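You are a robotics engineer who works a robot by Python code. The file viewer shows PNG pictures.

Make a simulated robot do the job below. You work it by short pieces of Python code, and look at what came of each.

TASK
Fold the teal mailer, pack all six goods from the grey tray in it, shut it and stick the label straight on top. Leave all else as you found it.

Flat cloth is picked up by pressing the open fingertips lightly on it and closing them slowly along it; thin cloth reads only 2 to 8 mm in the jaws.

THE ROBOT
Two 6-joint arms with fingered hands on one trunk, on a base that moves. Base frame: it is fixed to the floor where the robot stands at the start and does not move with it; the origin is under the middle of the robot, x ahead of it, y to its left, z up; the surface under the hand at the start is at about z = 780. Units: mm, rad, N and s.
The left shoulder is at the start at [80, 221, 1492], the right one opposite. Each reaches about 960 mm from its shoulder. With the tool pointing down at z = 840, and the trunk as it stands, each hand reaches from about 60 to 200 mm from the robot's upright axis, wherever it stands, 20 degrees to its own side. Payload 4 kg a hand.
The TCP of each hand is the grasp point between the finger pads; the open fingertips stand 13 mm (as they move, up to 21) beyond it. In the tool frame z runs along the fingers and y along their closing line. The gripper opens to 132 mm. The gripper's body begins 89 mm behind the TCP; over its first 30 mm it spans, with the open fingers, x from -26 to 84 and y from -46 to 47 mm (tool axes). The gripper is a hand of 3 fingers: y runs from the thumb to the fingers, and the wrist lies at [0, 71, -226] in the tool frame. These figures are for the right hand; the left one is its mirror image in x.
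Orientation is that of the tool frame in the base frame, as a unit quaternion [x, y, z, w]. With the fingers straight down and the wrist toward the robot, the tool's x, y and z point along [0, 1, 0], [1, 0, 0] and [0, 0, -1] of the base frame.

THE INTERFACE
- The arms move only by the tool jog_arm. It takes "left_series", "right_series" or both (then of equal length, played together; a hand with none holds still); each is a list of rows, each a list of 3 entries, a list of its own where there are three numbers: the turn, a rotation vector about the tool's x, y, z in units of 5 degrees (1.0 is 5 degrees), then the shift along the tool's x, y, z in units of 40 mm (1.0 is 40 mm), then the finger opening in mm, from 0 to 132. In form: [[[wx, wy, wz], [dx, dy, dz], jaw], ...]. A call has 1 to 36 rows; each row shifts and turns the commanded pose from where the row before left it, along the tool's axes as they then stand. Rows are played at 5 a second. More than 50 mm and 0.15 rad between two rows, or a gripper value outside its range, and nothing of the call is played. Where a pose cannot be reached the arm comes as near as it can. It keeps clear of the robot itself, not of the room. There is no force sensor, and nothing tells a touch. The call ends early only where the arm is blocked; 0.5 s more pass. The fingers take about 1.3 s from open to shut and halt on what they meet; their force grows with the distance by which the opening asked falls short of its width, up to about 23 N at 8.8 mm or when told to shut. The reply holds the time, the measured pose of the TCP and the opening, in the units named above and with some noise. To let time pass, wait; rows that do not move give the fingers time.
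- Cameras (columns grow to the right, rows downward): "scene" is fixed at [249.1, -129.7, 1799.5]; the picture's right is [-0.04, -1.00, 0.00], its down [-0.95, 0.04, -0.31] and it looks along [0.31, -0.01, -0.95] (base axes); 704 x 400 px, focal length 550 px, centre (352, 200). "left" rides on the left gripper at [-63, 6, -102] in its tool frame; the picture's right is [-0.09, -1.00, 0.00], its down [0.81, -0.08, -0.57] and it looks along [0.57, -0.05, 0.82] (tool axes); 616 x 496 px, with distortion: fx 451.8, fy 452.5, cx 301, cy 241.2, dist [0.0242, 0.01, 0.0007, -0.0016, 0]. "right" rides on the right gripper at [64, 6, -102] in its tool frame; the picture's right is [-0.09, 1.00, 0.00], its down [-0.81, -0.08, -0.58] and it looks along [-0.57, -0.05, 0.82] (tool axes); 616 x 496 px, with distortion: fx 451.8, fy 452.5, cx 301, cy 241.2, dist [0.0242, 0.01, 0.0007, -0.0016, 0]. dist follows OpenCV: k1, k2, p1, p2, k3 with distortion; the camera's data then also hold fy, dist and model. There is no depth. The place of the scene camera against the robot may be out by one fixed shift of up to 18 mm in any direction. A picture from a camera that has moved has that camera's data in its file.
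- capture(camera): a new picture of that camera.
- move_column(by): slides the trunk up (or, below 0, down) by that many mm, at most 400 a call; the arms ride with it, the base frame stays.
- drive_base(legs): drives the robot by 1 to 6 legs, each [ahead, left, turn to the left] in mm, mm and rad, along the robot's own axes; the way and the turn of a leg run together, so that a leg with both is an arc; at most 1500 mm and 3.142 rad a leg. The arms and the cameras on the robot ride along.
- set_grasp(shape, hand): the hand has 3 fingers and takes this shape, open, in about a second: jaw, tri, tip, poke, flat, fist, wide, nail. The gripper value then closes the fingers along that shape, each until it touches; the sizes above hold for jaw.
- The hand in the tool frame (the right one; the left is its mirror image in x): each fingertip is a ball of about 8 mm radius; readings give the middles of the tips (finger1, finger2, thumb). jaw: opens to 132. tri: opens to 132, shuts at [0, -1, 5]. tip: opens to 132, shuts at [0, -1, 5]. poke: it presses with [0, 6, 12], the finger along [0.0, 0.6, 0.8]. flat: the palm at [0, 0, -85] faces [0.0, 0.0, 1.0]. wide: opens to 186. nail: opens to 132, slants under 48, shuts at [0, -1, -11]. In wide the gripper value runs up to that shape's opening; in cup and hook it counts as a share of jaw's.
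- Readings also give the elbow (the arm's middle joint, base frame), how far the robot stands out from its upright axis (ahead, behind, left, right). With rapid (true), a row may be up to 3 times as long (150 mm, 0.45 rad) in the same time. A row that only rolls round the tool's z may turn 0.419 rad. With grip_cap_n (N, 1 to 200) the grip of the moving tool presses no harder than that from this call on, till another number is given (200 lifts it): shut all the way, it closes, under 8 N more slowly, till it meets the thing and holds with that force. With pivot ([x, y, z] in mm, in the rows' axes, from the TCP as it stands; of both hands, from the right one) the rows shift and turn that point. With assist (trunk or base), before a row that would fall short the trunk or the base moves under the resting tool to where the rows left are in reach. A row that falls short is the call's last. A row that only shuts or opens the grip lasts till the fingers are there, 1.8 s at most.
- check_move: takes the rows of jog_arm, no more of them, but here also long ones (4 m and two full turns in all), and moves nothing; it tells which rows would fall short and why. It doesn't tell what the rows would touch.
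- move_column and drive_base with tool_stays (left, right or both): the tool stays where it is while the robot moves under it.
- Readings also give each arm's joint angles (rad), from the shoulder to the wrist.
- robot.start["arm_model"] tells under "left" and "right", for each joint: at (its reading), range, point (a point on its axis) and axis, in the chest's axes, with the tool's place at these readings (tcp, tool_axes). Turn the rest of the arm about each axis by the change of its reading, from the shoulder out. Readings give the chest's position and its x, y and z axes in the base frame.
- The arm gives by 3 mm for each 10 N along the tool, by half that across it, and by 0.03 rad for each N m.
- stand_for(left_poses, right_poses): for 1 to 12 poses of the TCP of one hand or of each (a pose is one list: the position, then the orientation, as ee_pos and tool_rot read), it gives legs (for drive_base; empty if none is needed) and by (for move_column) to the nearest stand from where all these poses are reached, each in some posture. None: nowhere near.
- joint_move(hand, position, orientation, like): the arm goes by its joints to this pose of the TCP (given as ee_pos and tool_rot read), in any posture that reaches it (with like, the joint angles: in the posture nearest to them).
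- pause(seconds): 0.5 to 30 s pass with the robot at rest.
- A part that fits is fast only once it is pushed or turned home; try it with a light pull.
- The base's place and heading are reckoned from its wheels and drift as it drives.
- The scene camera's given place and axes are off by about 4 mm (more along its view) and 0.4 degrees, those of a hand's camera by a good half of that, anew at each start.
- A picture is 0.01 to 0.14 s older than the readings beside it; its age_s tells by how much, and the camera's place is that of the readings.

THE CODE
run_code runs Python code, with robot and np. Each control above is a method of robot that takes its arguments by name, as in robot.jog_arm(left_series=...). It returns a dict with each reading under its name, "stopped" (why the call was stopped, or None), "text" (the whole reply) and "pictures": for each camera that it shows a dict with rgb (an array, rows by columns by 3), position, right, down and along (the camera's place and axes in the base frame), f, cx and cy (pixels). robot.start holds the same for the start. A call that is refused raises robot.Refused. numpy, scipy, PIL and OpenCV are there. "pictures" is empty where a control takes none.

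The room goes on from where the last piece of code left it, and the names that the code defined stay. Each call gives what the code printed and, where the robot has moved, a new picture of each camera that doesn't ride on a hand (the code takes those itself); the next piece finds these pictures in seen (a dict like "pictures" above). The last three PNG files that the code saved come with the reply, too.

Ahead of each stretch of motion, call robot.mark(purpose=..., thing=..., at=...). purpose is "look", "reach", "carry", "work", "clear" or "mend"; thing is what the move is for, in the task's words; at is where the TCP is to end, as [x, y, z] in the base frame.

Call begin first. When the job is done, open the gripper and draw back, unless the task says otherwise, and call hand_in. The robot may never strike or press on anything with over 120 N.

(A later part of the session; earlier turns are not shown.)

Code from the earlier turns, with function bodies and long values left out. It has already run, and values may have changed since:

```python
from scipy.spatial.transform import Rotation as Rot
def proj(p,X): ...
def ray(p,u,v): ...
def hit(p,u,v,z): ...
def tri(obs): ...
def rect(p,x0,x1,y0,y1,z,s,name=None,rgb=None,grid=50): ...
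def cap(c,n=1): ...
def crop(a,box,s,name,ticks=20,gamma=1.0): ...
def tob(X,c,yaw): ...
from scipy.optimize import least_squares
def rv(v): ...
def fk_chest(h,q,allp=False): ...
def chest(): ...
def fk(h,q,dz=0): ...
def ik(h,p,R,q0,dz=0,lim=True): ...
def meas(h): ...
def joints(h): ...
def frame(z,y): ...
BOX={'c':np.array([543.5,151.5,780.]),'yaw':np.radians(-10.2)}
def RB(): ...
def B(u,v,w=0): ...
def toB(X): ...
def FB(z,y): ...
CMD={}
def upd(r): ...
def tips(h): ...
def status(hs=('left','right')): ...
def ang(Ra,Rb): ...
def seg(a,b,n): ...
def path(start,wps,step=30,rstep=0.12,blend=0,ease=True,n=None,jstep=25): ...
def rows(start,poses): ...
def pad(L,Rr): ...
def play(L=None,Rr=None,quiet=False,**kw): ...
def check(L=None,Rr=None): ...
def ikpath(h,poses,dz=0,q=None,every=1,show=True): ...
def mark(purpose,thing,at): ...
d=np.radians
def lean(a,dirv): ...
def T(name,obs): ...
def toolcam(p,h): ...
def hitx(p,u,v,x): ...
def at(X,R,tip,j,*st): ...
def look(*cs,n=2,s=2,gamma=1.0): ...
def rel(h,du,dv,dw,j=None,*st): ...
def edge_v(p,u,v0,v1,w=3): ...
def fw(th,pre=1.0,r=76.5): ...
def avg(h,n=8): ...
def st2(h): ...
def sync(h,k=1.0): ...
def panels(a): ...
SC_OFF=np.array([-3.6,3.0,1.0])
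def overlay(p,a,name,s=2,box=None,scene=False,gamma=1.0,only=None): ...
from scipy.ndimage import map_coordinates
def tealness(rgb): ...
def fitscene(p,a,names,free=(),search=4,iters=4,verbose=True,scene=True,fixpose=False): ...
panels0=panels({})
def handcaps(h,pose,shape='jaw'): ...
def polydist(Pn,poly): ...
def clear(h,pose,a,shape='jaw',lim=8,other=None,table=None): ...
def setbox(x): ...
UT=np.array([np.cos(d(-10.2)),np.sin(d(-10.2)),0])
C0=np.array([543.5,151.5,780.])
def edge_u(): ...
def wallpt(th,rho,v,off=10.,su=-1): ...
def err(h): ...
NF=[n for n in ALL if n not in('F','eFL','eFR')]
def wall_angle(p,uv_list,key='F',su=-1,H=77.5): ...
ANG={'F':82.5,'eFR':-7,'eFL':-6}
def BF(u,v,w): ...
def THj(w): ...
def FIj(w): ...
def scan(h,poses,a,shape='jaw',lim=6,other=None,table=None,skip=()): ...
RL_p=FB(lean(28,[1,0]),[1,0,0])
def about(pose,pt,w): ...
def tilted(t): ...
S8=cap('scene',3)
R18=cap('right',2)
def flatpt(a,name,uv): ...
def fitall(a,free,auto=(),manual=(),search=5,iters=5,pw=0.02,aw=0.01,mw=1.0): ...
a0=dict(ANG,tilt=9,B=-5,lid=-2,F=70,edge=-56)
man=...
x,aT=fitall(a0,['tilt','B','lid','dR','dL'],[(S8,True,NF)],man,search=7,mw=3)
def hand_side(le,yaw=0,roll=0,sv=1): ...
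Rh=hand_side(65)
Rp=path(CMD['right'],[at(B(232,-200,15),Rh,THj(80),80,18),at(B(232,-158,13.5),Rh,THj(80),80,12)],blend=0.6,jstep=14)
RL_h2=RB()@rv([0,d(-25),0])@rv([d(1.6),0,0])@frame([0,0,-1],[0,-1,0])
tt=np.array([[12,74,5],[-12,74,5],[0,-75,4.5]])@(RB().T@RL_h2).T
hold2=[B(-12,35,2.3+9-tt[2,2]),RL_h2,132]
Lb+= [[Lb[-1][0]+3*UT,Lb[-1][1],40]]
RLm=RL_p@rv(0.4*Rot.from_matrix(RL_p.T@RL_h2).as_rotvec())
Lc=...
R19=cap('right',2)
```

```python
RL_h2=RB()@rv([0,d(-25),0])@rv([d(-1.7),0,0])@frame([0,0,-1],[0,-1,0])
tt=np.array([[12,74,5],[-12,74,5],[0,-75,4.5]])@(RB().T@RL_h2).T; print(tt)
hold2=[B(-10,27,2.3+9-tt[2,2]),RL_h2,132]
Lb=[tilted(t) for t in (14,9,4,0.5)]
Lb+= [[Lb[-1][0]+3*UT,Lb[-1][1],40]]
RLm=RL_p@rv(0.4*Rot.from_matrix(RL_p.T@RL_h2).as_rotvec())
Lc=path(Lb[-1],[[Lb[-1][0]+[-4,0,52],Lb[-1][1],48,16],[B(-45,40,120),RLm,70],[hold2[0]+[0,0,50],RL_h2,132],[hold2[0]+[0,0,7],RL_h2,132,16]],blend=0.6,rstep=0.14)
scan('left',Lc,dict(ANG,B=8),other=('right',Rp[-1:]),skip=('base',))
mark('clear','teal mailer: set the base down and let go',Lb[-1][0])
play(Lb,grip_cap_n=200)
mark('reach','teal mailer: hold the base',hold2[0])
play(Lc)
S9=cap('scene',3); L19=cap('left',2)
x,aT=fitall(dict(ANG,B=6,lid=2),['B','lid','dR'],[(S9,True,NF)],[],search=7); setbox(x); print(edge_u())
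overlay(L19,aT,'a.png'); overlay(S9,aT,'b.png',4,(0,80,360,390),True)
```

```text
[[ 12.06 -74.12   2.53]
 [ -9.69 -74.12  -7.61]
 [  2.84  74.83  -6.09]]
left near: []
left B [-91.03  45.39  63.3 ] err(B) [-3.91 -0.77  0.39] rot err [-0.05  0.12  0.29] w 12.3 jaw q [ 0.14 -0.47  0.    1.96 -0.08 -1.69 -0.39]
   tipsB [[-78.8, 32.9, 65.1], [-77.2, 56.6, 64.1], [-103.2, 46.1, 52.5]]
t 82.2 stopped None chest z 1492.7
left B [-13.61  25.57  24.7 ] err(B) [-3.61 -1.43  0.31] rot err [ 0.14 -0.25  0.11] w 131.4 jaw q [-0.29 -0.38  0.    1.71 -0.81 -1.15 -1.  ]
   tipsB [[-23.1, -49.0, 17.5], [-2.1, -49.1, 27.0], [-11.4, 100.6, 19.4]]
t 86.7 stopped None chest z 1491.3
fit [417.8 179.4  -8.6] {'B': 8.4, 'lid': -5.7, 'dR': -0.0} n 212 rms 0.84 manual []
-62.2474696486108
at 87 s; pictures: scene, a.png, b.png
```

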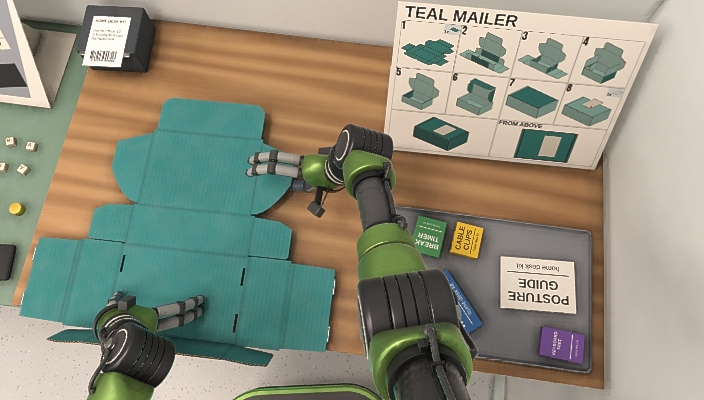

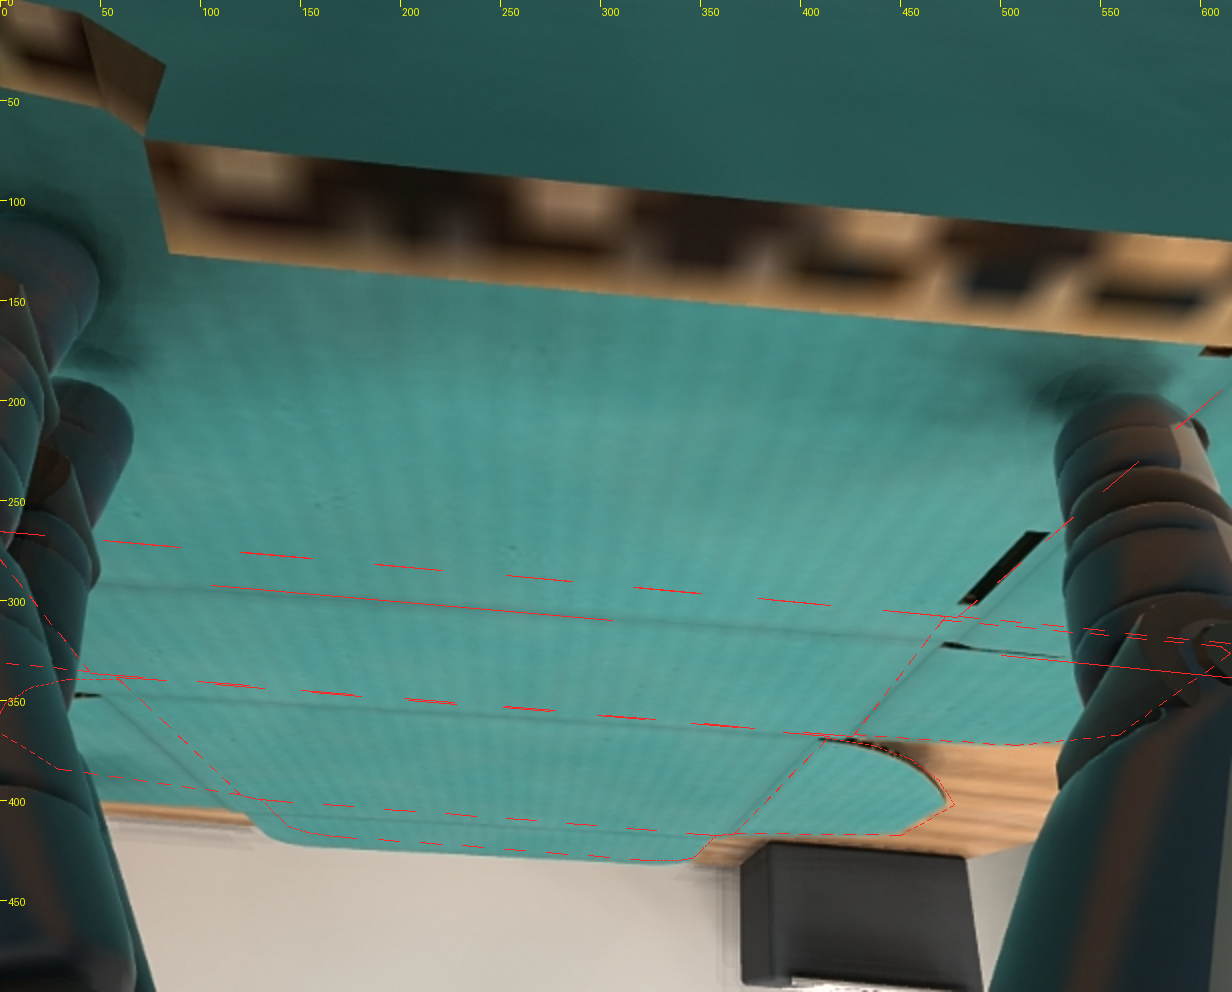

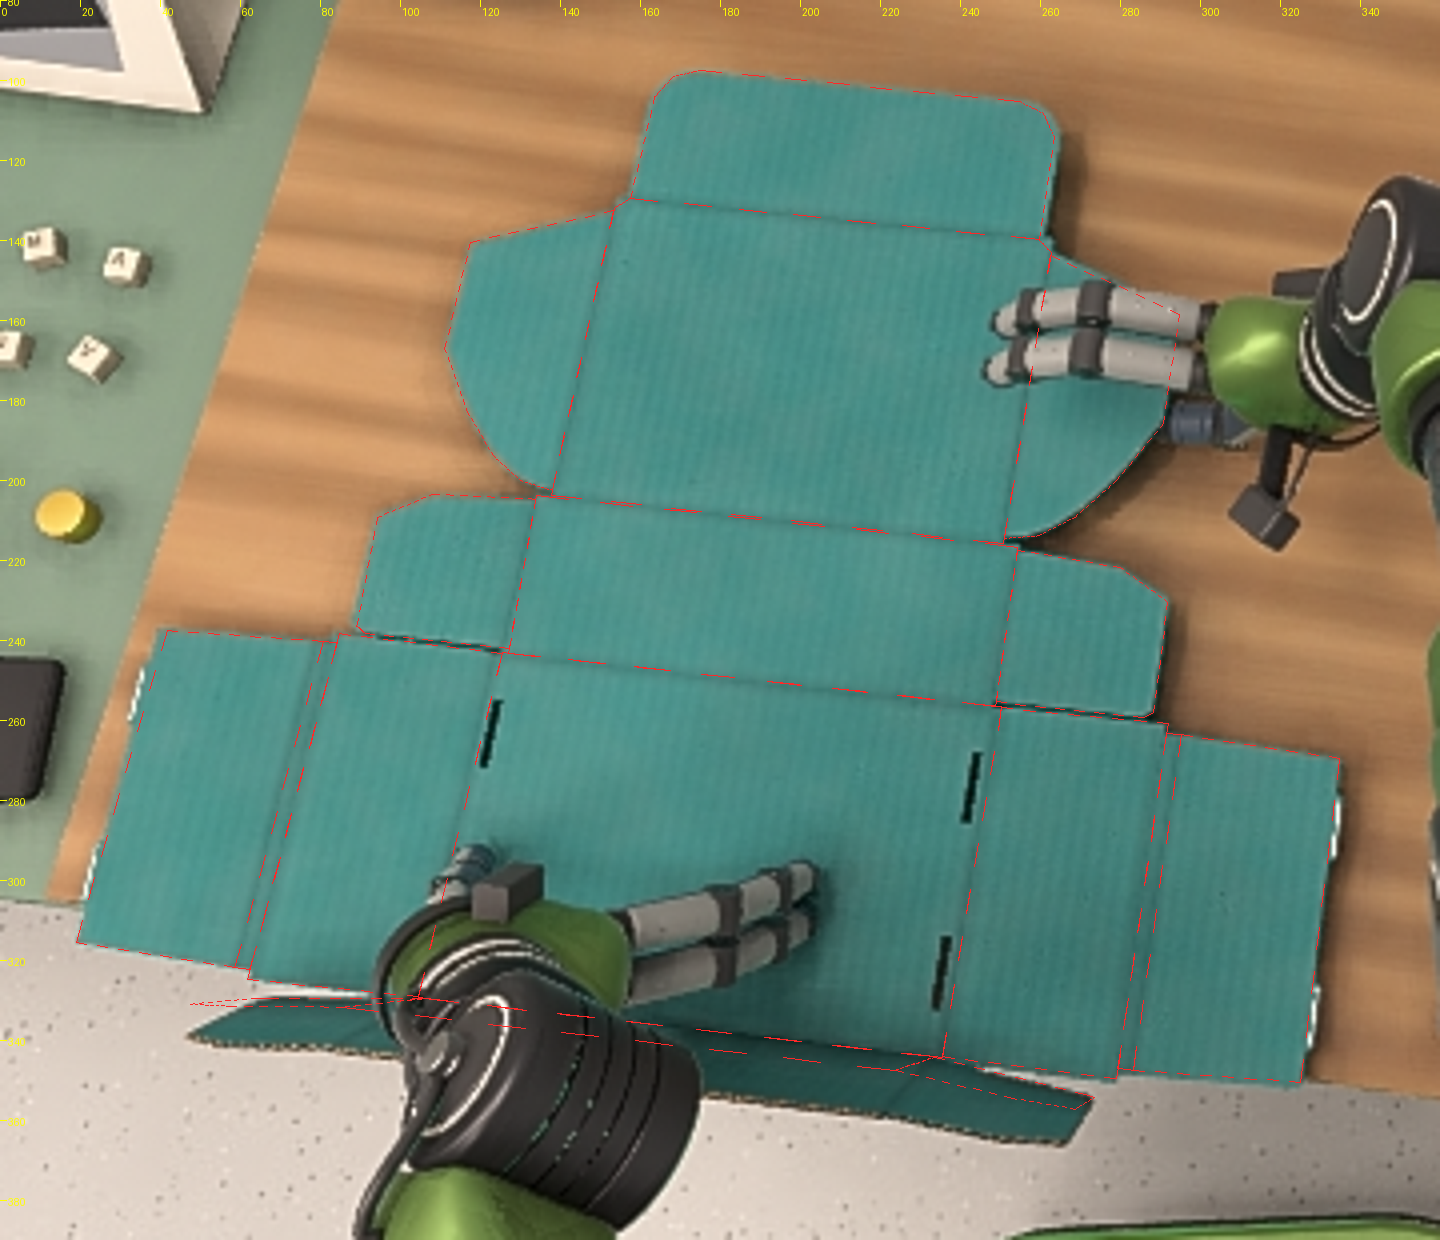

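```python
print('F from scene',wall_angle(dict(S9,position=S9['position']-SC_OFF),[(800/4,80+1103/4),(900/4,80+1113/4),(1000/4,80+1137/4),(300/4,80+1051/4)]))
o=toB(L19['position']); print('lens',o, 'edge',[toB(L19['position']+ray(L19,u,v)*17) for u,v in [(300,125),(300,93),(300,150)]])
ANG['F']=68
for le,uh in ((35,-18),(38,-15),(40,-12),(42,-10)):
    Rr_=RB()@rv([0,d(-le),0]); base_=frame([0,0,-1],[0,-1,0])
    for ax in np.arange(-1,-4,-0.1):
        Rt=Rr_@rv([d(ax),0,0])@base_; tt=np.array([[12,74,5],[-12,74,5],[0,-75,4.5]])@(RB().T@Rt).T
        if tt[1,2]-8>=tt[2,2]-9: break
    ps=[B(uh,27,2.3+9-tt[2,2]),Rt,132]
    print(le,uh,round(ax,1),[clear('left',ps,{'F':f},lim=14)[3:] for f in (68,82)],toB(ps[0])+tt)
    print([ (n,k,dd) for dd,n,k in clear('left',ps,{'F':68},lim=30) if k=='F'])
```

```text
F from scene [69.7, 70.1, 66.3, 67.9]
lens [-124.     21.21   89.9 ] edge [array([-111.8 ,   21.35,   78.07]), array([-112.58,   21.25,   77.31]), array([-111.2 ,   21.44,   78.72])]
35 -18 -3.0 [[(10.8, 'thd', 'sL'), (11.6, 'f2m', 'base'), (12.8, 'stalk', 'F')], [(4.6, 'body', 'F'), (10.8, 'thd', 'sL'), (11.6, 'f2m', 'base')]] [[ -7.53 -47.16  24.16]
 [-27.19 -47.16  10.4 ]
 [-13.17 101.66  11.3 ]]
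[('cam', 'F', 4.3), ('stalk', 'F', 12.8)]
38 -15 -3.4 [[(10.1, 'stalk', 'F'), (10.8, 'thd', 'sL'), (11.1, 'f2m', 'base')], [(0.8, 'body', 'F'), (10.8, 'thd', 'sL'), (11.1, 'f2m', 'base')]] [[ -5.17 -47.17  25.26]
 [-24.09 -47.17  10.48]
 [ -9.5  101.6   11.3 ]]
[('cam', 'F', 5.2), ('stalk', 'F', 10.1)]
40 -12 -3.6 [[(7.3, 'stalk', 'F'), (10.1, 'body', 'F'), (10.6, 'f2m', 'base')], [(-0.2, 'thd', 'base'), (10.6, 'f2m', 'base'), (10.9, 'thd', 'sL')]] [[ -2.59 -47.17  25.8 ]
 [-20.97 -47.17  10.37]
 [ -6.09 101.57  11.3 ]]
[('cam', 'F', 5.4), ('stalk', 'F', 7.3), ('body', 'F', 10.1)]
42 -10 -3.9 [[(6.3, 'cam', 'F'), (7.5, 'body', 'F'), (10.3, 'f2m', 'base')], [(-0.2, 'thd', 'base'), (10.2, 'thp', 'F'), (10.3, 'f2m', 'base')]] [[ -1.11 -47.17  26.49]
 [-18.95 -47.17  10.43]
 [ -3.58 101.52  11.3 ]]
[('stalk', 'F', 5.8), ('cam', 'F', 6.3), ('body', 'F', 7.5)]
at 87 s; pictures: none, as the robot has not moved
```

```python
sync('left',0.9)
RL_h2=RB()@rv([0,d(-35),0])@rv([d(-3),0,0])@frame([0,0,-1],[0,-1,0])
tt=np.array([[12,74,5],[-12,74,5],[0,-75,4.5]])@(RB().T@RL_h2).T
hold2=[B(-19,27,2.3+9-tt[2,2]),RL_h2,132]
Lc=path(CMD['left'],[[hold2[0]+RB()@[-3,0,14],RL_h2,132],[hold2[0]+[0,0,1],RL_h2,132,7],[hold2[0]+[0,0,-7],RL_h2,132,4]],blend=0.3,rstep=0.08)
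scan('left',Lc,ANG,skip=('base',),lim=10); ikpath('left',Lc); check(Lc)
mark('reach','teal mailer: hold the base',hold2[0])
play(Lc)
S9=cap('scene',3); L19=cap('left',2)
x,aT=fitall(dict(ANG,B=6,lid=2),['B','lid','dR'],[(S9,True,NF)],[],search=7); setbox(x); print(edge_u())
overlay(L19,aT,'a.png'); overlay(S9,aT,'b.png',4,(0,80,360,390),True)
```

```text
left near: [(5.5, 4, 'cam', 'F')]
left ik err max 0.0 at 1 min [-0.26 -0.44  0.    1.63 -0.93 -1.11 -0.99] max [-0.25 -0.38  0.    1.71 -0.82 -0.93 -0.79] end [-0.25 -0.41  0.    1.63 -0.93 -0.93 -0.79]
8 rows: every row is in reach
left fingertips at the last pose, as now bent (base frame): [[384.0, 139.0, 783.0], [403.0, 136.0, 797.0], [419.0, 284.0, 784.0]]
left B [-19.3   28.43  17.8 ] err(B) [-0.3   1.43  6.6 ] rot err [-0.13 -0.39 -0.07] w 131.2 jaw q [-0.26 -0.43  0.    1.66 -0.93 -0.94 -0.78]
   tipsB [[-29.0, -47.1, 9.5], [-9.6, -46.3, 23.8], [-14.8, 103.5, 11.4]]
t 88.7 stopped None chest z 1491.5
fit [415.9 179.5  -8.8] {'B': 7.5, 'lid': -1.1, 'dR': 2.9} n 215 rms 0.7 manual []
-60.34949413598312
at 89 s; pictures: scene, a.png, b.png
```

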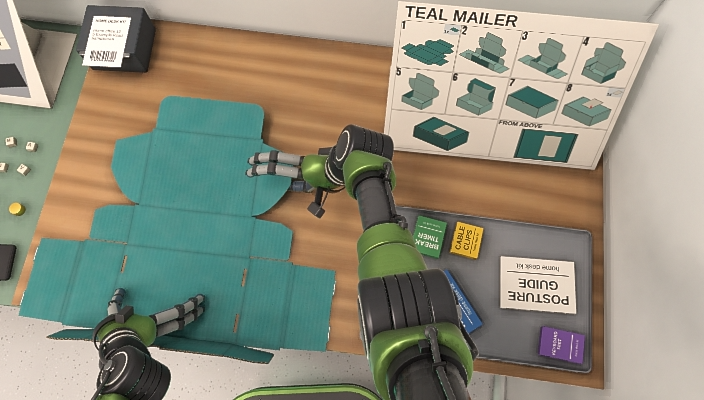

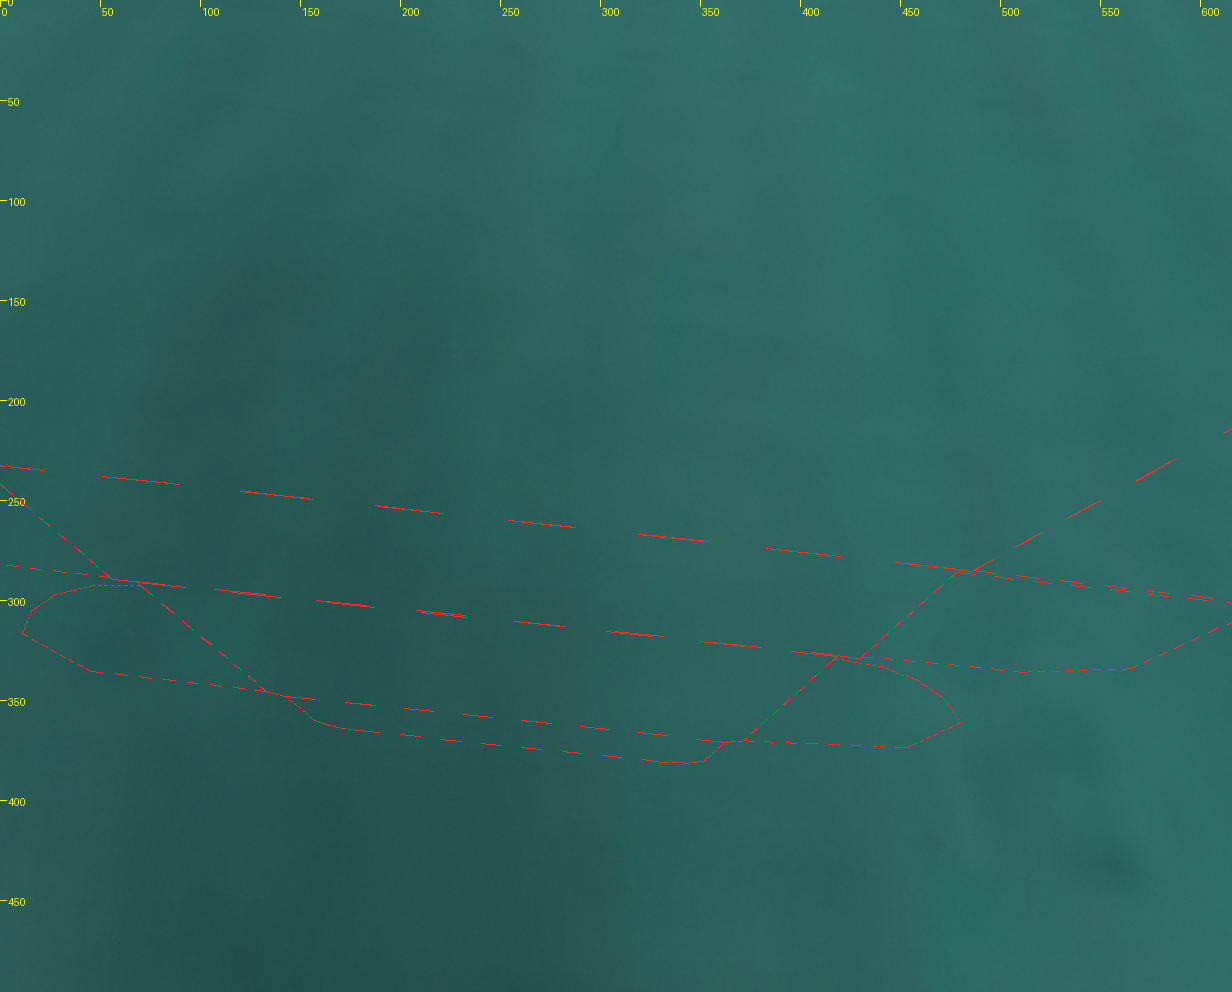

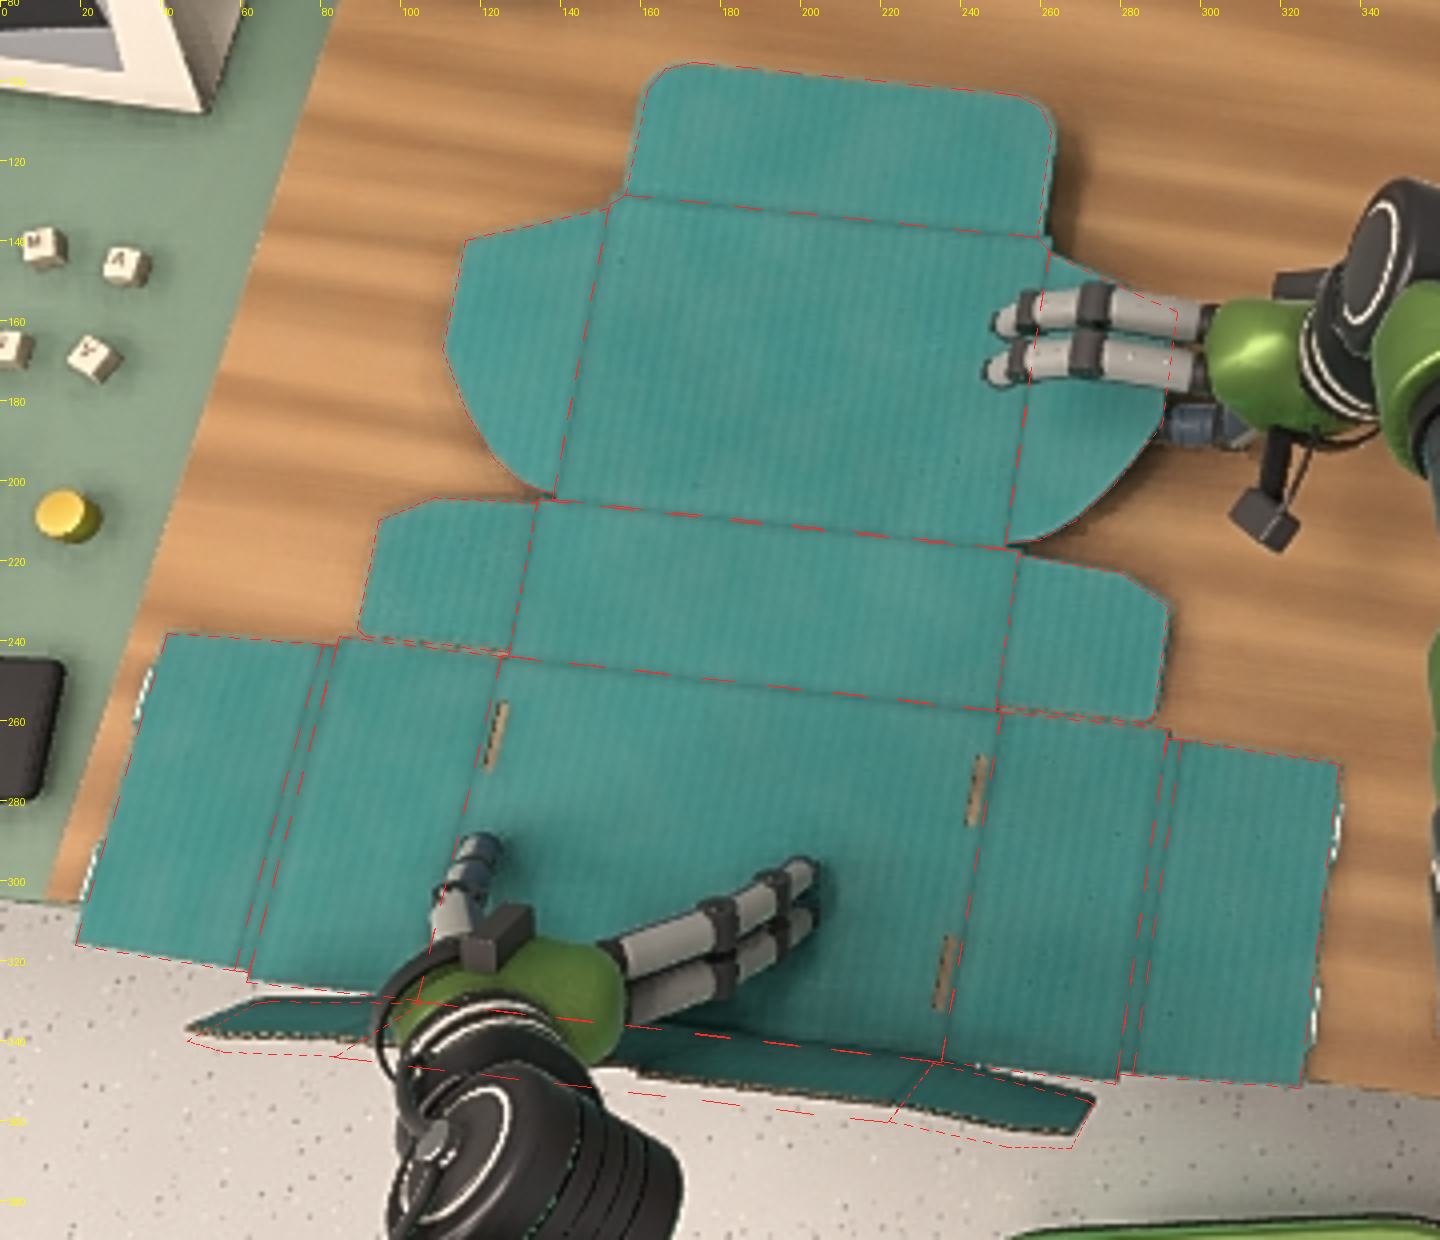

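```python
ANG['F']=73.5
def lidpose(th,s,v,le,w,yaw=0,roll=0):
    return at(wallpt(th,s,v,su=1),hand_side(le,yaw,roll),THj(w),w)
I_=np.interp
def raise1(t): return lidpose(t,I_(t,[8,40],[153,157]),I_(t,[8,30],[-158,-150]),I_(t,[8,60],[65,75]),I_(t,[8,60],[80,116]))
for t in (20,40,60,75,85,95,105,115):
    for k in (0,0.3):
        tw=t/(1+0.77*k); a=dict(ANG,B=tw,lid=k*tw,dR=k*tw)
        print(t,k,[c for c in clear('right',raise1(t),a,other=('left',CMD['left']),lim=10)][:4], [c for c in clear('left',CMD['left'],a,lim=5) if c[2] not in('base','F')][:2])
Rp=[raise1(t) for t in (10,14,20,27,35,43,50,55)]
ikpath('right',Rp+[raise1(t) for t in (75,95,110)])
mark('work','teal mailer: raise the back wall with the lid',Rp[-1][0])
play(None,Rp); status(['left'])
S10=cap('scene',3); R20=cap('right',2)
x,aT=fitall(dict(ANG,B=48,lid=8,dR=10),['B','lid','dR'],[(S10,True,NF)],[],search=9,iters=7); setbox(x); print(edge_u())
overlay(R20,aT,'a.png'); overlay(S10,aT,'b.png',4,(0,60,360,390),True)
```

```text
20 0 [(-8.5, 'thm', 'dR'), (-4.7, 'thd', 'dR'), (9.4, 'thp', 'dR')] []
20 0.3 [(-6.2, 'thm', 'dR'), (-3.1, 'thd', 'dR'), (9.1, 'thp', 'dR')] []
40 0 [(-9.8, 'thm', 'dR'), (-4.7, 'thd', 'dR'), (4.6, 'thp', 'dR')] []
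40 0.3 [(-5.0, 'thm', 'dR'), (-1.9, 'thd', 'dR'), (4.7, 'thp', 'dR')] []
60 0 [(-7.8, 'thm', 'dR'), (-3.7, 'thd', 'dR'), (3.4, 'thp', 'dR')] []
60 0.3 [(-0.4, 'thm', 'dR'), (-0.1, 'thd', 'dR'), (6.4, 'thp', 'dR')] []
75 0 [(-4.6, 'thm', 'dR'), (-1.9, 'thd', 'dR'), (3.7, 'thp', 'dR'), (8.1, 'f2d', 'tuck')] []
75 0.3 [(0.0, 'thd', 'dR'), (2.7, 'thm', 'dR')] []
85 0 [(-2.2, 'thm', 'dR'), (-0.6, 'thd', 'dR'), (5.1, 'thp', 'dR'), (7.6, 'f2d', 'tuck')] []
85 0.3 [(0.2, 'thd', 'dR'), (4.9, 'thm', 'dR'), (5.7, 'f2d', 'tuck')] []
95 0 [(-0.4, 'thm', 'dR'), (-0.0, 'thd', 'dR'), (6.7, 'f1d', 'tuck'), (7.2, 'thp', 'dR')] []
95 0.3 [(0.4, 'thd', 'dR'), (5.1, 'f1d', 'tuck'), (7.0, 'thm', 'dR')] []
105 0 [(-0.1, 'thd', 'dR'), (0.9, 'thm', 'dR'), (9.9, 'thp', 'dR')] []
105 0.3 [(0.7, 'thd', 'dR'), (9.1, 'thm', 'dR')] []
115 0 [(-0.1, 'thd', 'dR'), (2.1, 'thm', 'dR')] []
115 0.3 [(1.1, 'thd', 'dR')] []
right ik err max 0.0 at 7 min [-0.19 -0.14  0.    0.44  0.51 -1.53 -1.59] max [-0.09  0.61  0.    1.85  0.59 -1.   -1.21] end [-0.19 -0.14  0.    1.85  0.57 -1.49 -1.21]
right B [ 178.97 -137.99  186.8 ] err(B) [ 0.23 -1.61 -1.36] rot err [-0.   -0.25 -0.03] w 116.3 jaw q [-0.09  0.23  0.    1.35  0.58 -1.43 -1.36]
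   tipsB [[166.9, -114.5, 248.0], [190.8, -114.8, 247.5], [179.2, -152.9, 119.6]]
t 90.9 stopped None chest z 1492.1
left B [-17.15  27.2   17.  ] err(B) [0.01 0.06 5.8 ] rot err [-0.02 -0.23  0.33] w 130.7 jaw q [-0.26 -0.42  0.    1.65 -0.93 -0.95 -0.78]
   tipsB [[-25.9, -47.7, 10.0], [-6.7, -47.5, 22.9], [-13.3, 102.3, 10.7]]
t 90.9 stopped None chest z 1492.1
fit [416.7 179.9  -8.5] {'B': 42.0, 'lid': 6.9, 'dR': 29.6} n 208 rms 0.65 manual []
-61.119780767788285
at 91 s; pictures: scene, a.png, b.png
```

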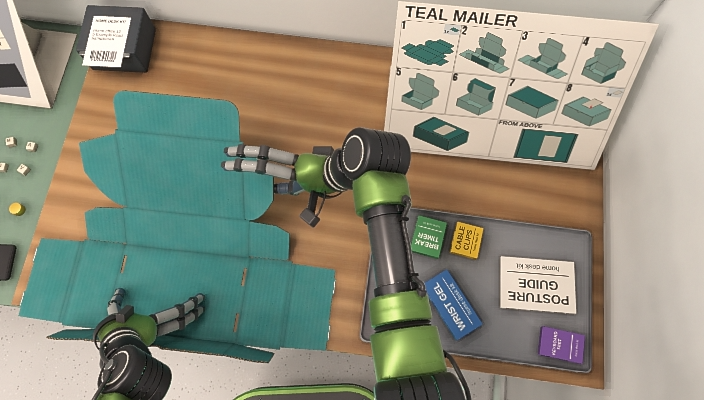

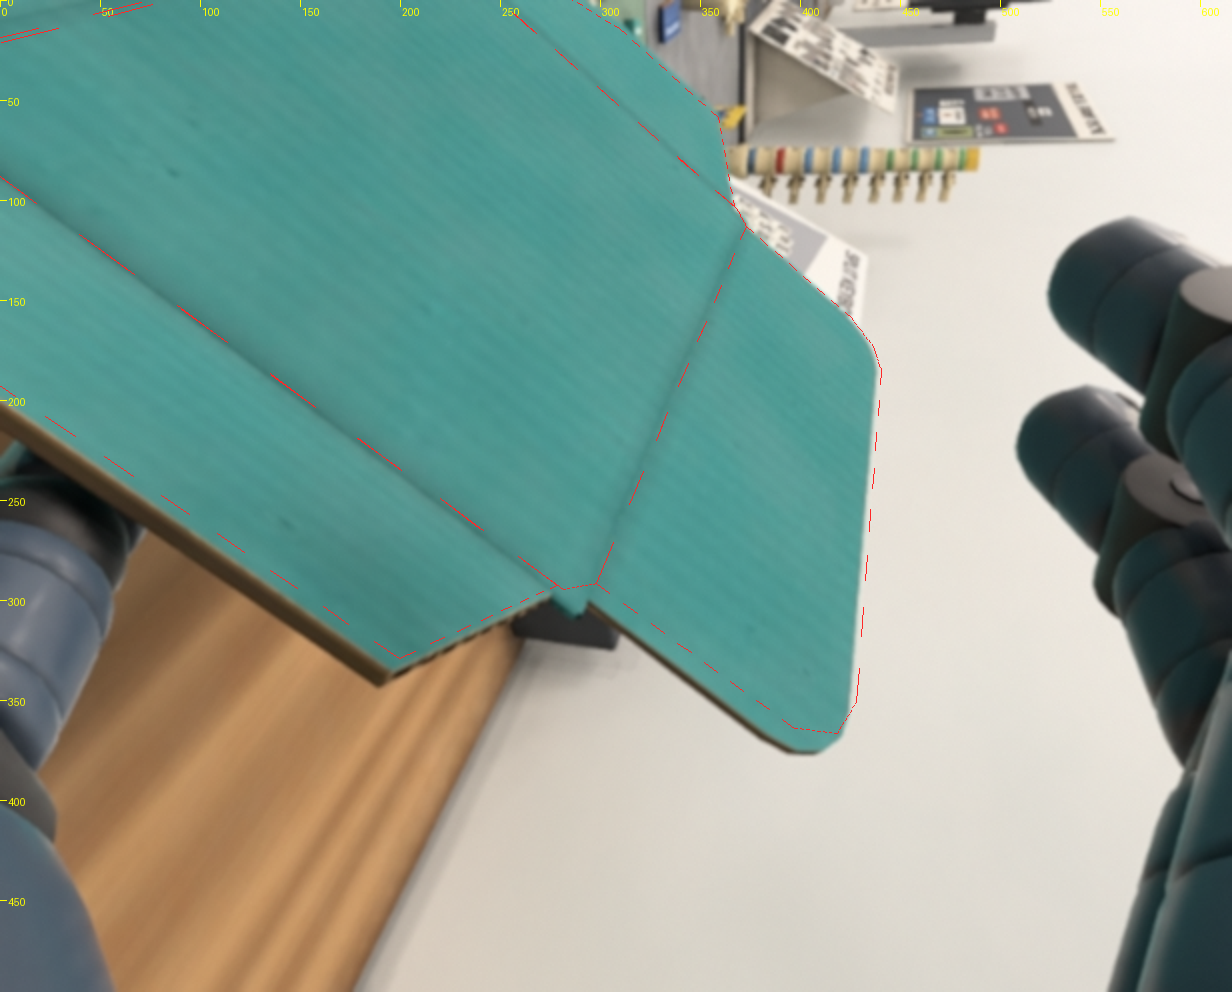

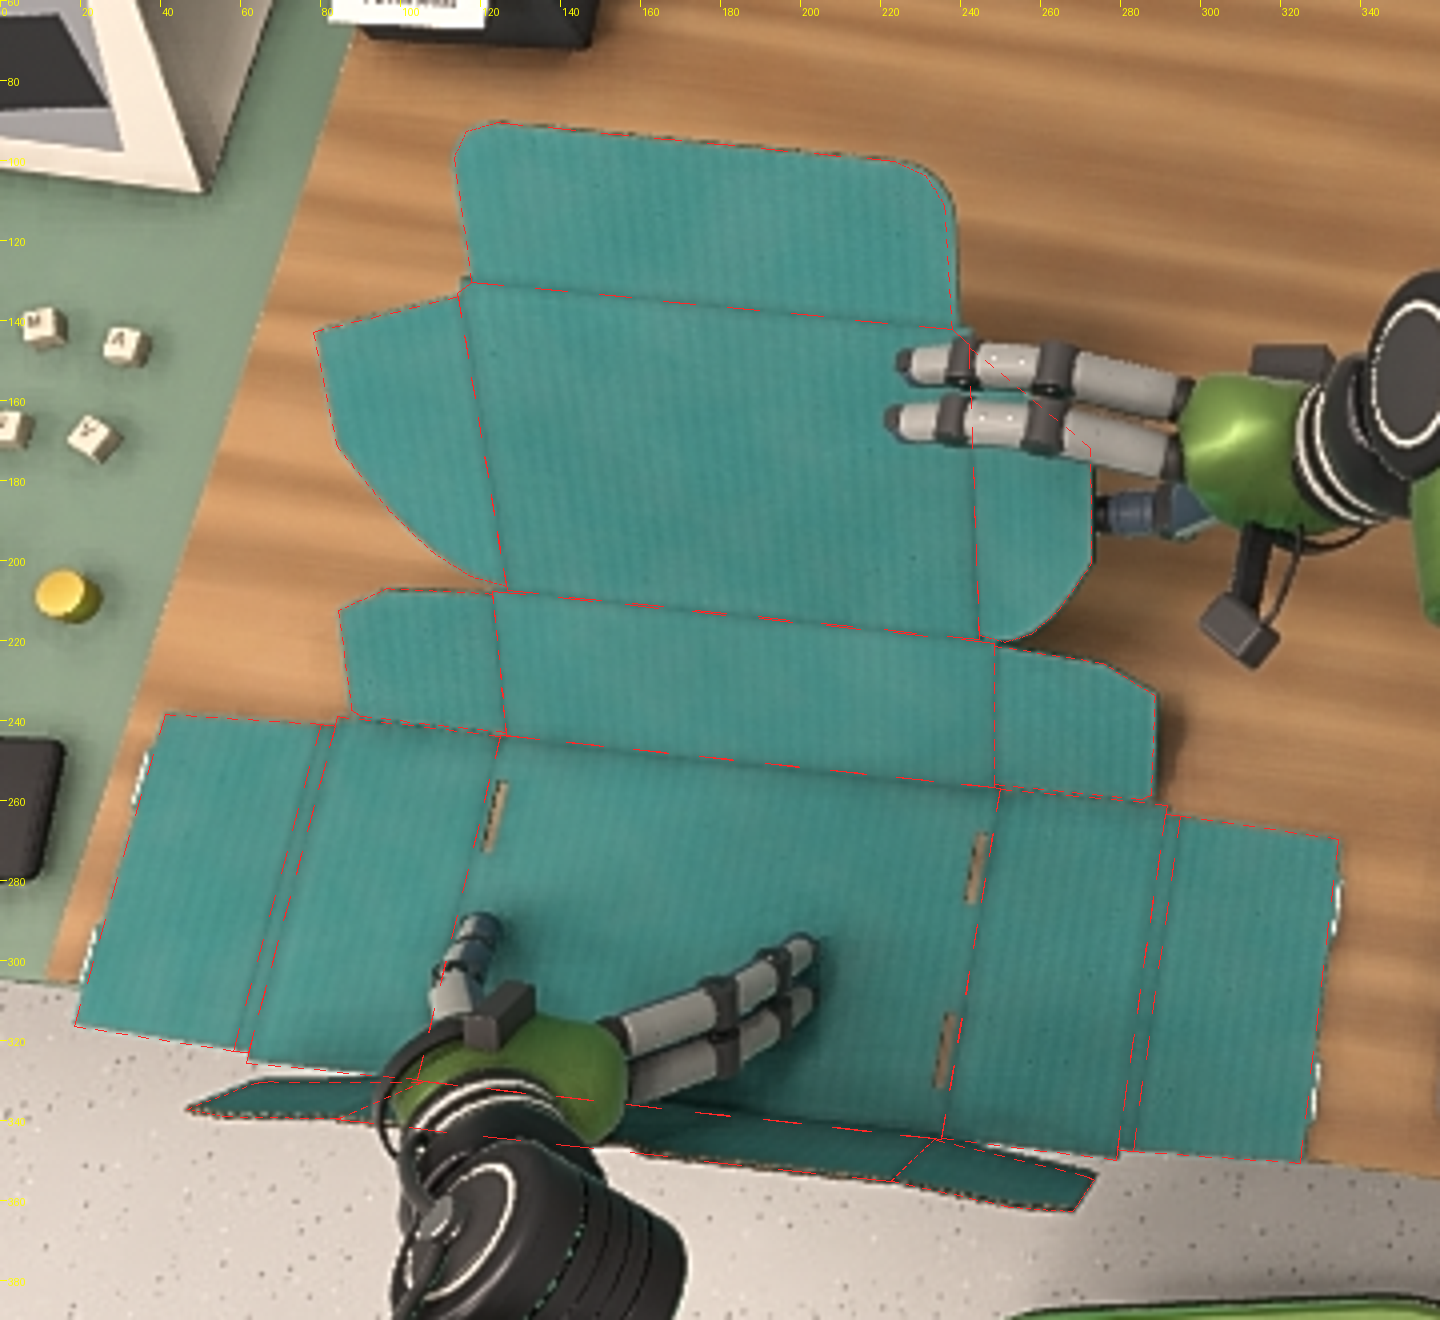

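```python
K=[(55,157,-150,74.2,112.6),(66,148,-128,86,116),(80,142,-122,92,116),(102,138,-120,92,116)]
def raise2(t): return lidpose(t,*[I_(t,[k[0] for k in K],[k[i] for k in K]) for i in (1,2,3,4)])
for t in (60,66,73,80,88,95,102):
    for k in (0.1,0.25):
        tw=t/(1+0.5*k+0.03); a=dict(ANG,B=tw,lid=k*tw,dR=20)
        print(t,k,[c for c in clear('right',raise2(t),a,other=('left',CMD['left']),lim=10)][:4], [c for c in clear('left',CMD['left'],a,lim=5) if c[2] not in('base','F')][:2])
Rp=[raise2(t) for t in (57,61,66,73,80,88,96,102)]
ikpath('right',Rp); check(None,Rp)
mark('work','teal mailer: raise the back wall with the lid',Rp[-1][0])
play(None,Rp); status(['left'])
S10=cap('scene',3); R20=cap('right',2)
aT=dict(ANG,B=93,lid=15,dR=20)
overlay(R20,aT,'a.png'); overlay(S10,aT,'b.png',4,(0,140,360,400),True)
```

```text
60 0.1 [(5.5, 'thd', 'dR'), (7.5, 'thm', 'dR'), (9.8, 'thp', 'dR')] []
60 0.25 [(5.8, 'thd', 'dR'), (8.1, 'thm', 'dR')] []
66 0.1 [(0.9, 'thd', 'dR'), (4.2, 'thm', 'dR'), (8.6, 'thp', 'dR'), (8.7, 'thd', 'lid')] []
66 0.25 [(0.9, 'thd', 'dR'), (4.5, 'thm', 'dR'), (8.7, 'thd', 'lid'), (9.5, 'thp', 'dR')] []
73 0.1 [(-0.7, 'thd', 'dR'), (3.4, 'thm', 'dR'), (5.6, 'thd', 'lid'), (9.5, 'thp', 'dR')] []
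73 0.25 [(-0.9, 'thd', 'dR'), (3.4, 'thm', 'dR'), (5.6, 'thd', 'lid')] []
80 0.1 [(-2.4, 'thd', 'dR'), (2.3, 'thm', 'dR'), (2.6, 'thd', 'lid'), (9.9, 'thp', 'dR')] []
80 0.25 [(-2.8, 'thd', 'dR'), (2.1, 'thm', 'dR'), (2.4, 'thd', 'lid')] []
88 0.1 [(-3.2, 'thd', 'dR'), (1.7, 'thd', 'lid'), (1.8, 'thm', 'dR')] []
88 0.25 [(-3.8, 'thd', 'dR'), (1.4, 'thm', 'dR'), (1.5, 'thd', 'lid')] []
95 0.1 [(-4.0, 'thd', 'dR'), (0.9, 'thd', 'lid'), (1.3, 'thm', 'dR')] []
95 0.25 [(-4.7, 'thd', 'dR'), (0.8, 'thd', 'lid'), (0.8, 'thm', 'dR')] []
102 0.1 [(-4.8, 'thd', 'dR'), (0.2, 'thd', 'lid'), (0.8, 'thm', 'dR')] []
102 0.25 [(-5.6, 'thd', 'dR'), (0.1, 'thd', 'lid'), (0.2, 'thm', 'dR')] []
right ik err max 0.0 at 7 min [-0.12 -0.07  0.    1.33  0.62 -1.42 -1.51] max [-0.08  0.23  0.    1.55  0.91 -1.31 -1.38] end [-0.12 -0.07  0.    1.55  0.91 -1.31 -1.47]
8 rows: every row is in reach
right fingertips at the last pose, as now bent (base frame): [[447.0, 51.0, 1051.0], [471.0, 47.0, 1051.0], [460.0, 52.0, 919.0]]
right B [  60.38 -127.64  206.3 ] err(B) [-1.21 -0.81  1.13] rot err [ 0.13 -0.25 -0.02] w 117.2 jaw q [-0.12 -0.08  0.    1.56  0.91 -1.31 -1.48]
   tipsB [[48.5, -124.5, 272.1], [71.7, -123.5, 272.6], [61.0, -120.7, 138.5]]
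t 93.4 stopped None chest z 1491.5
left B [-17.75  27.11  17.2 ] err(B) [0.06 0.38 6.  ] rot err [ 0.1  -0.37  0.36] w 131.3 jaw q [-0.26 -0.42  0.    1.65 -0.93 -0.95 -0.78]
   tipsB [[-26.5, -49.2, 9.6], [-7.7, -47.6, 22.9], [-13.5, 101.6, 11.0]]
t 93.4 stopped None chest z 1491.5
at 93 s; pictures: scene, a.png, b.png
```

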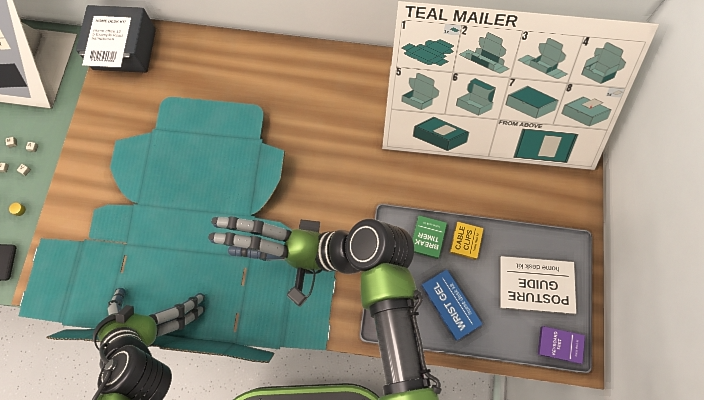

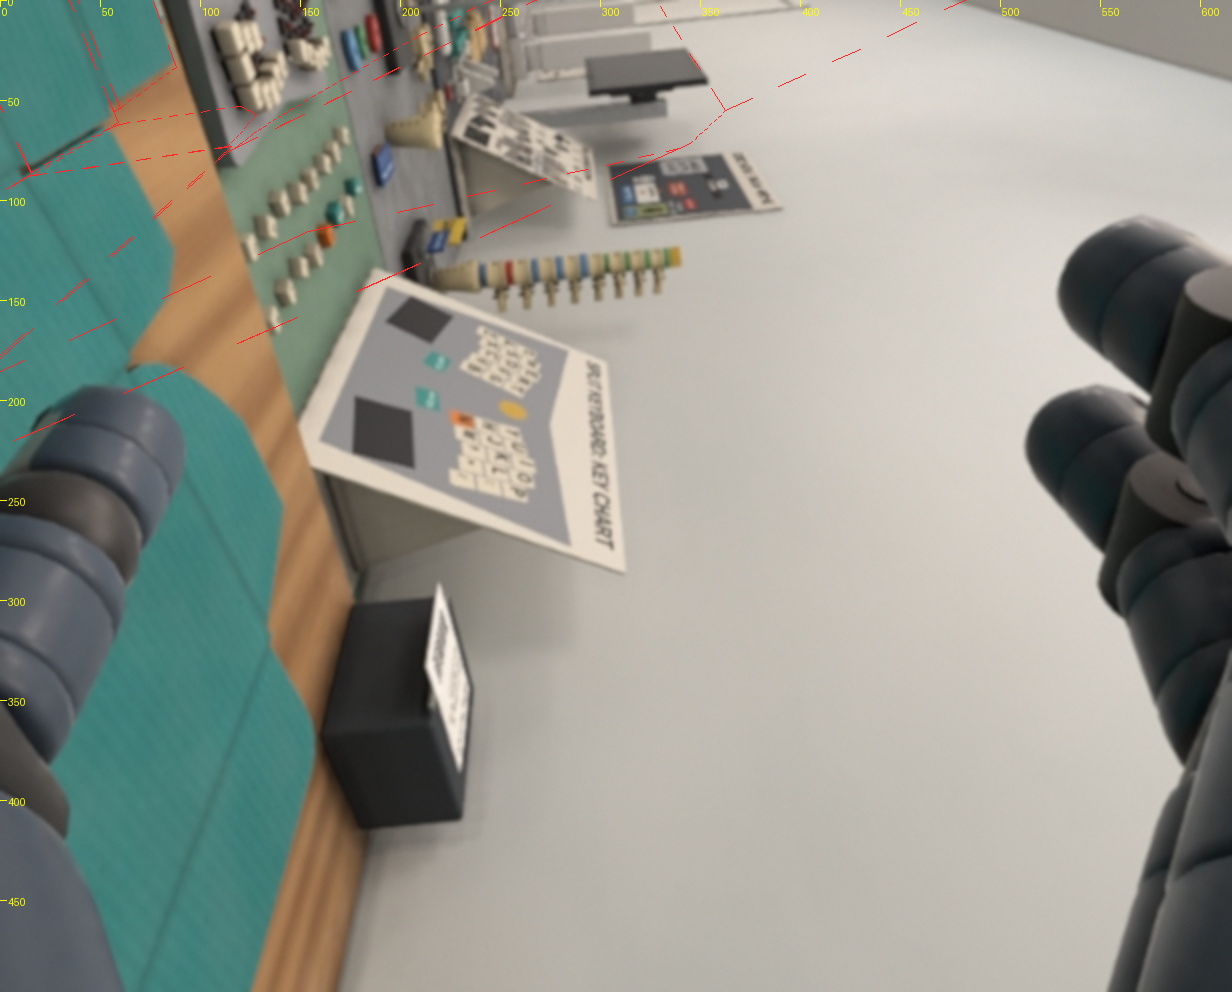

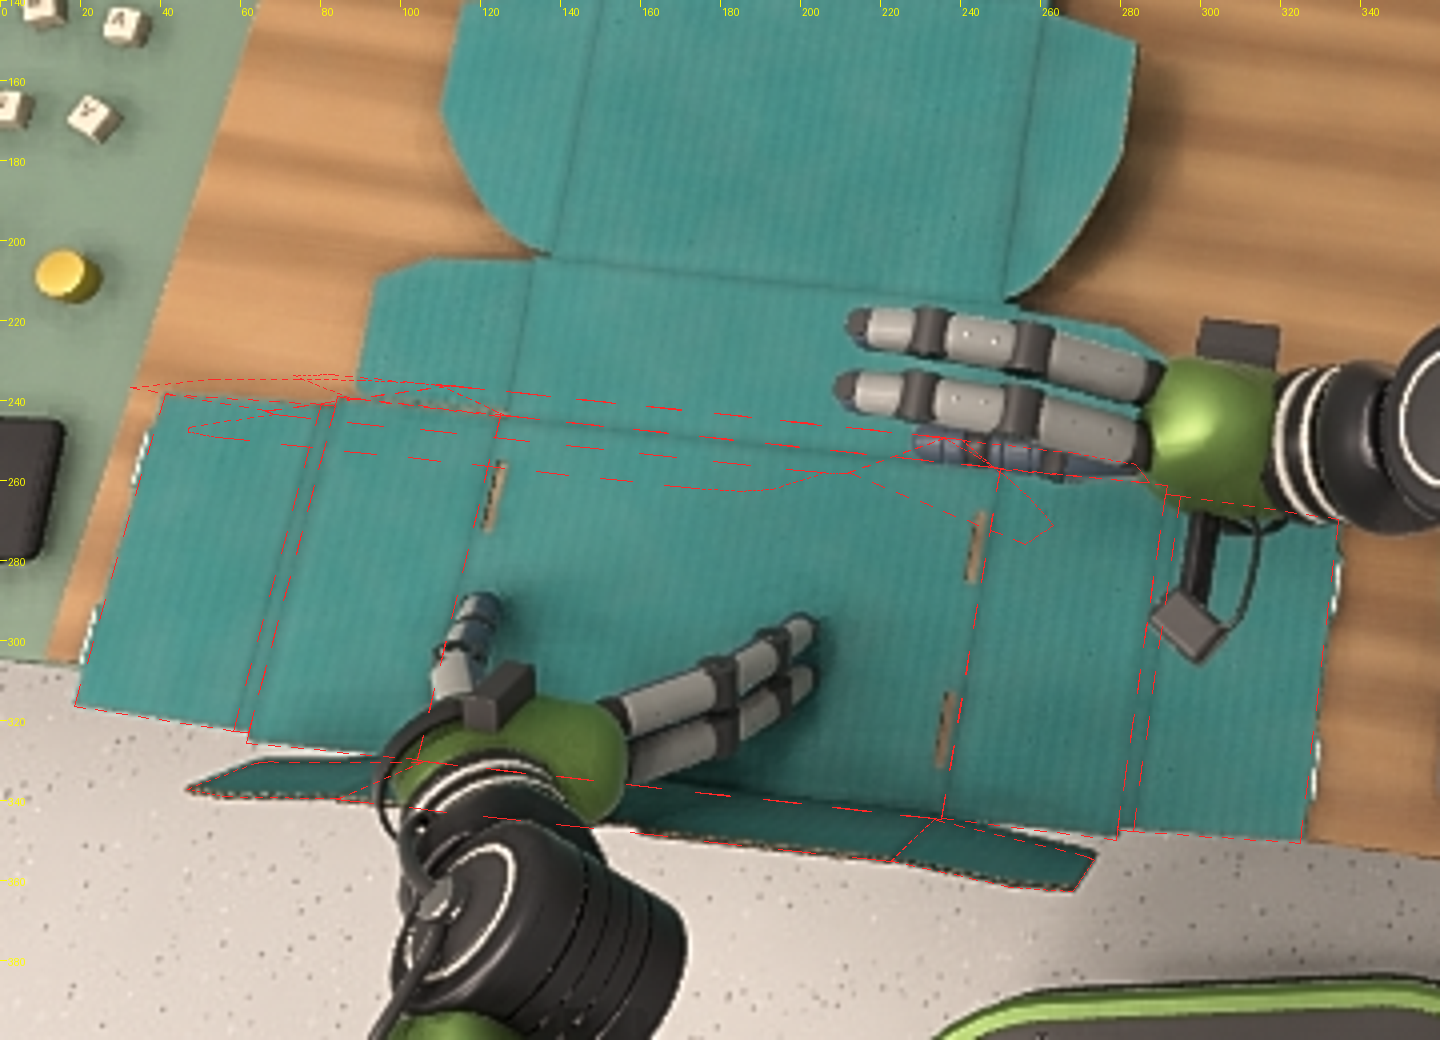

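```python
man=[(R20,False,'dL',(281,177.5),(136,292)),(R20,False,'dL',(225,177.5),(141,254))]
x,aT=fitall(dict(ANG,B=10,lid=0,dR=35),['B','lid','dR','dL','tuck','F'],[(S10,True,NF),(R20,False,['dL','tuck','eBL','lid'])],[],search=9,iters=7); setbox(x); print(edge_u())
overlay(R20,aT,'a.png'); overlay(S10,aT,'b.png',4,(0,60,360,390),True)
for n,uv in [('lid',(160,-110)),('lid',(235,-110)),('lid',(310,-110)),('dR',(225,-177.5)),('dR',(281,-177.5)),('tuck',(380,-95)),('eBR',(138,-191))]: print(n,uv,flatpt(aT,n,uv))
```

```text
fit [412.4 179.6 -10. ] {'B': 25.1, 'lid': -12.1, 'dR': 40.8, 'dL': -14.2, 'tuck': -22.0, 'F': 73.5} n 261 rms 1.26 manual []
-56.93794671879289
lid (160, -110) [ 152.67 -110.     34.72]
lid (235, -110) [ 225.74 -110.     51.6 ]
lid (310, -110) [ 298.82 -110.     68.48]
dR (225, -177.5) [ 206.07 -161.08   92.34]
dR (281, -177.5) [ 260.63 -161.08  104.95]
tuck (380, -95) [367.93 -95.    58.53]
eBR (138, -191) [ 132.57 -191.     25.89]
at 93 s; pictures: a.png, b.png
```

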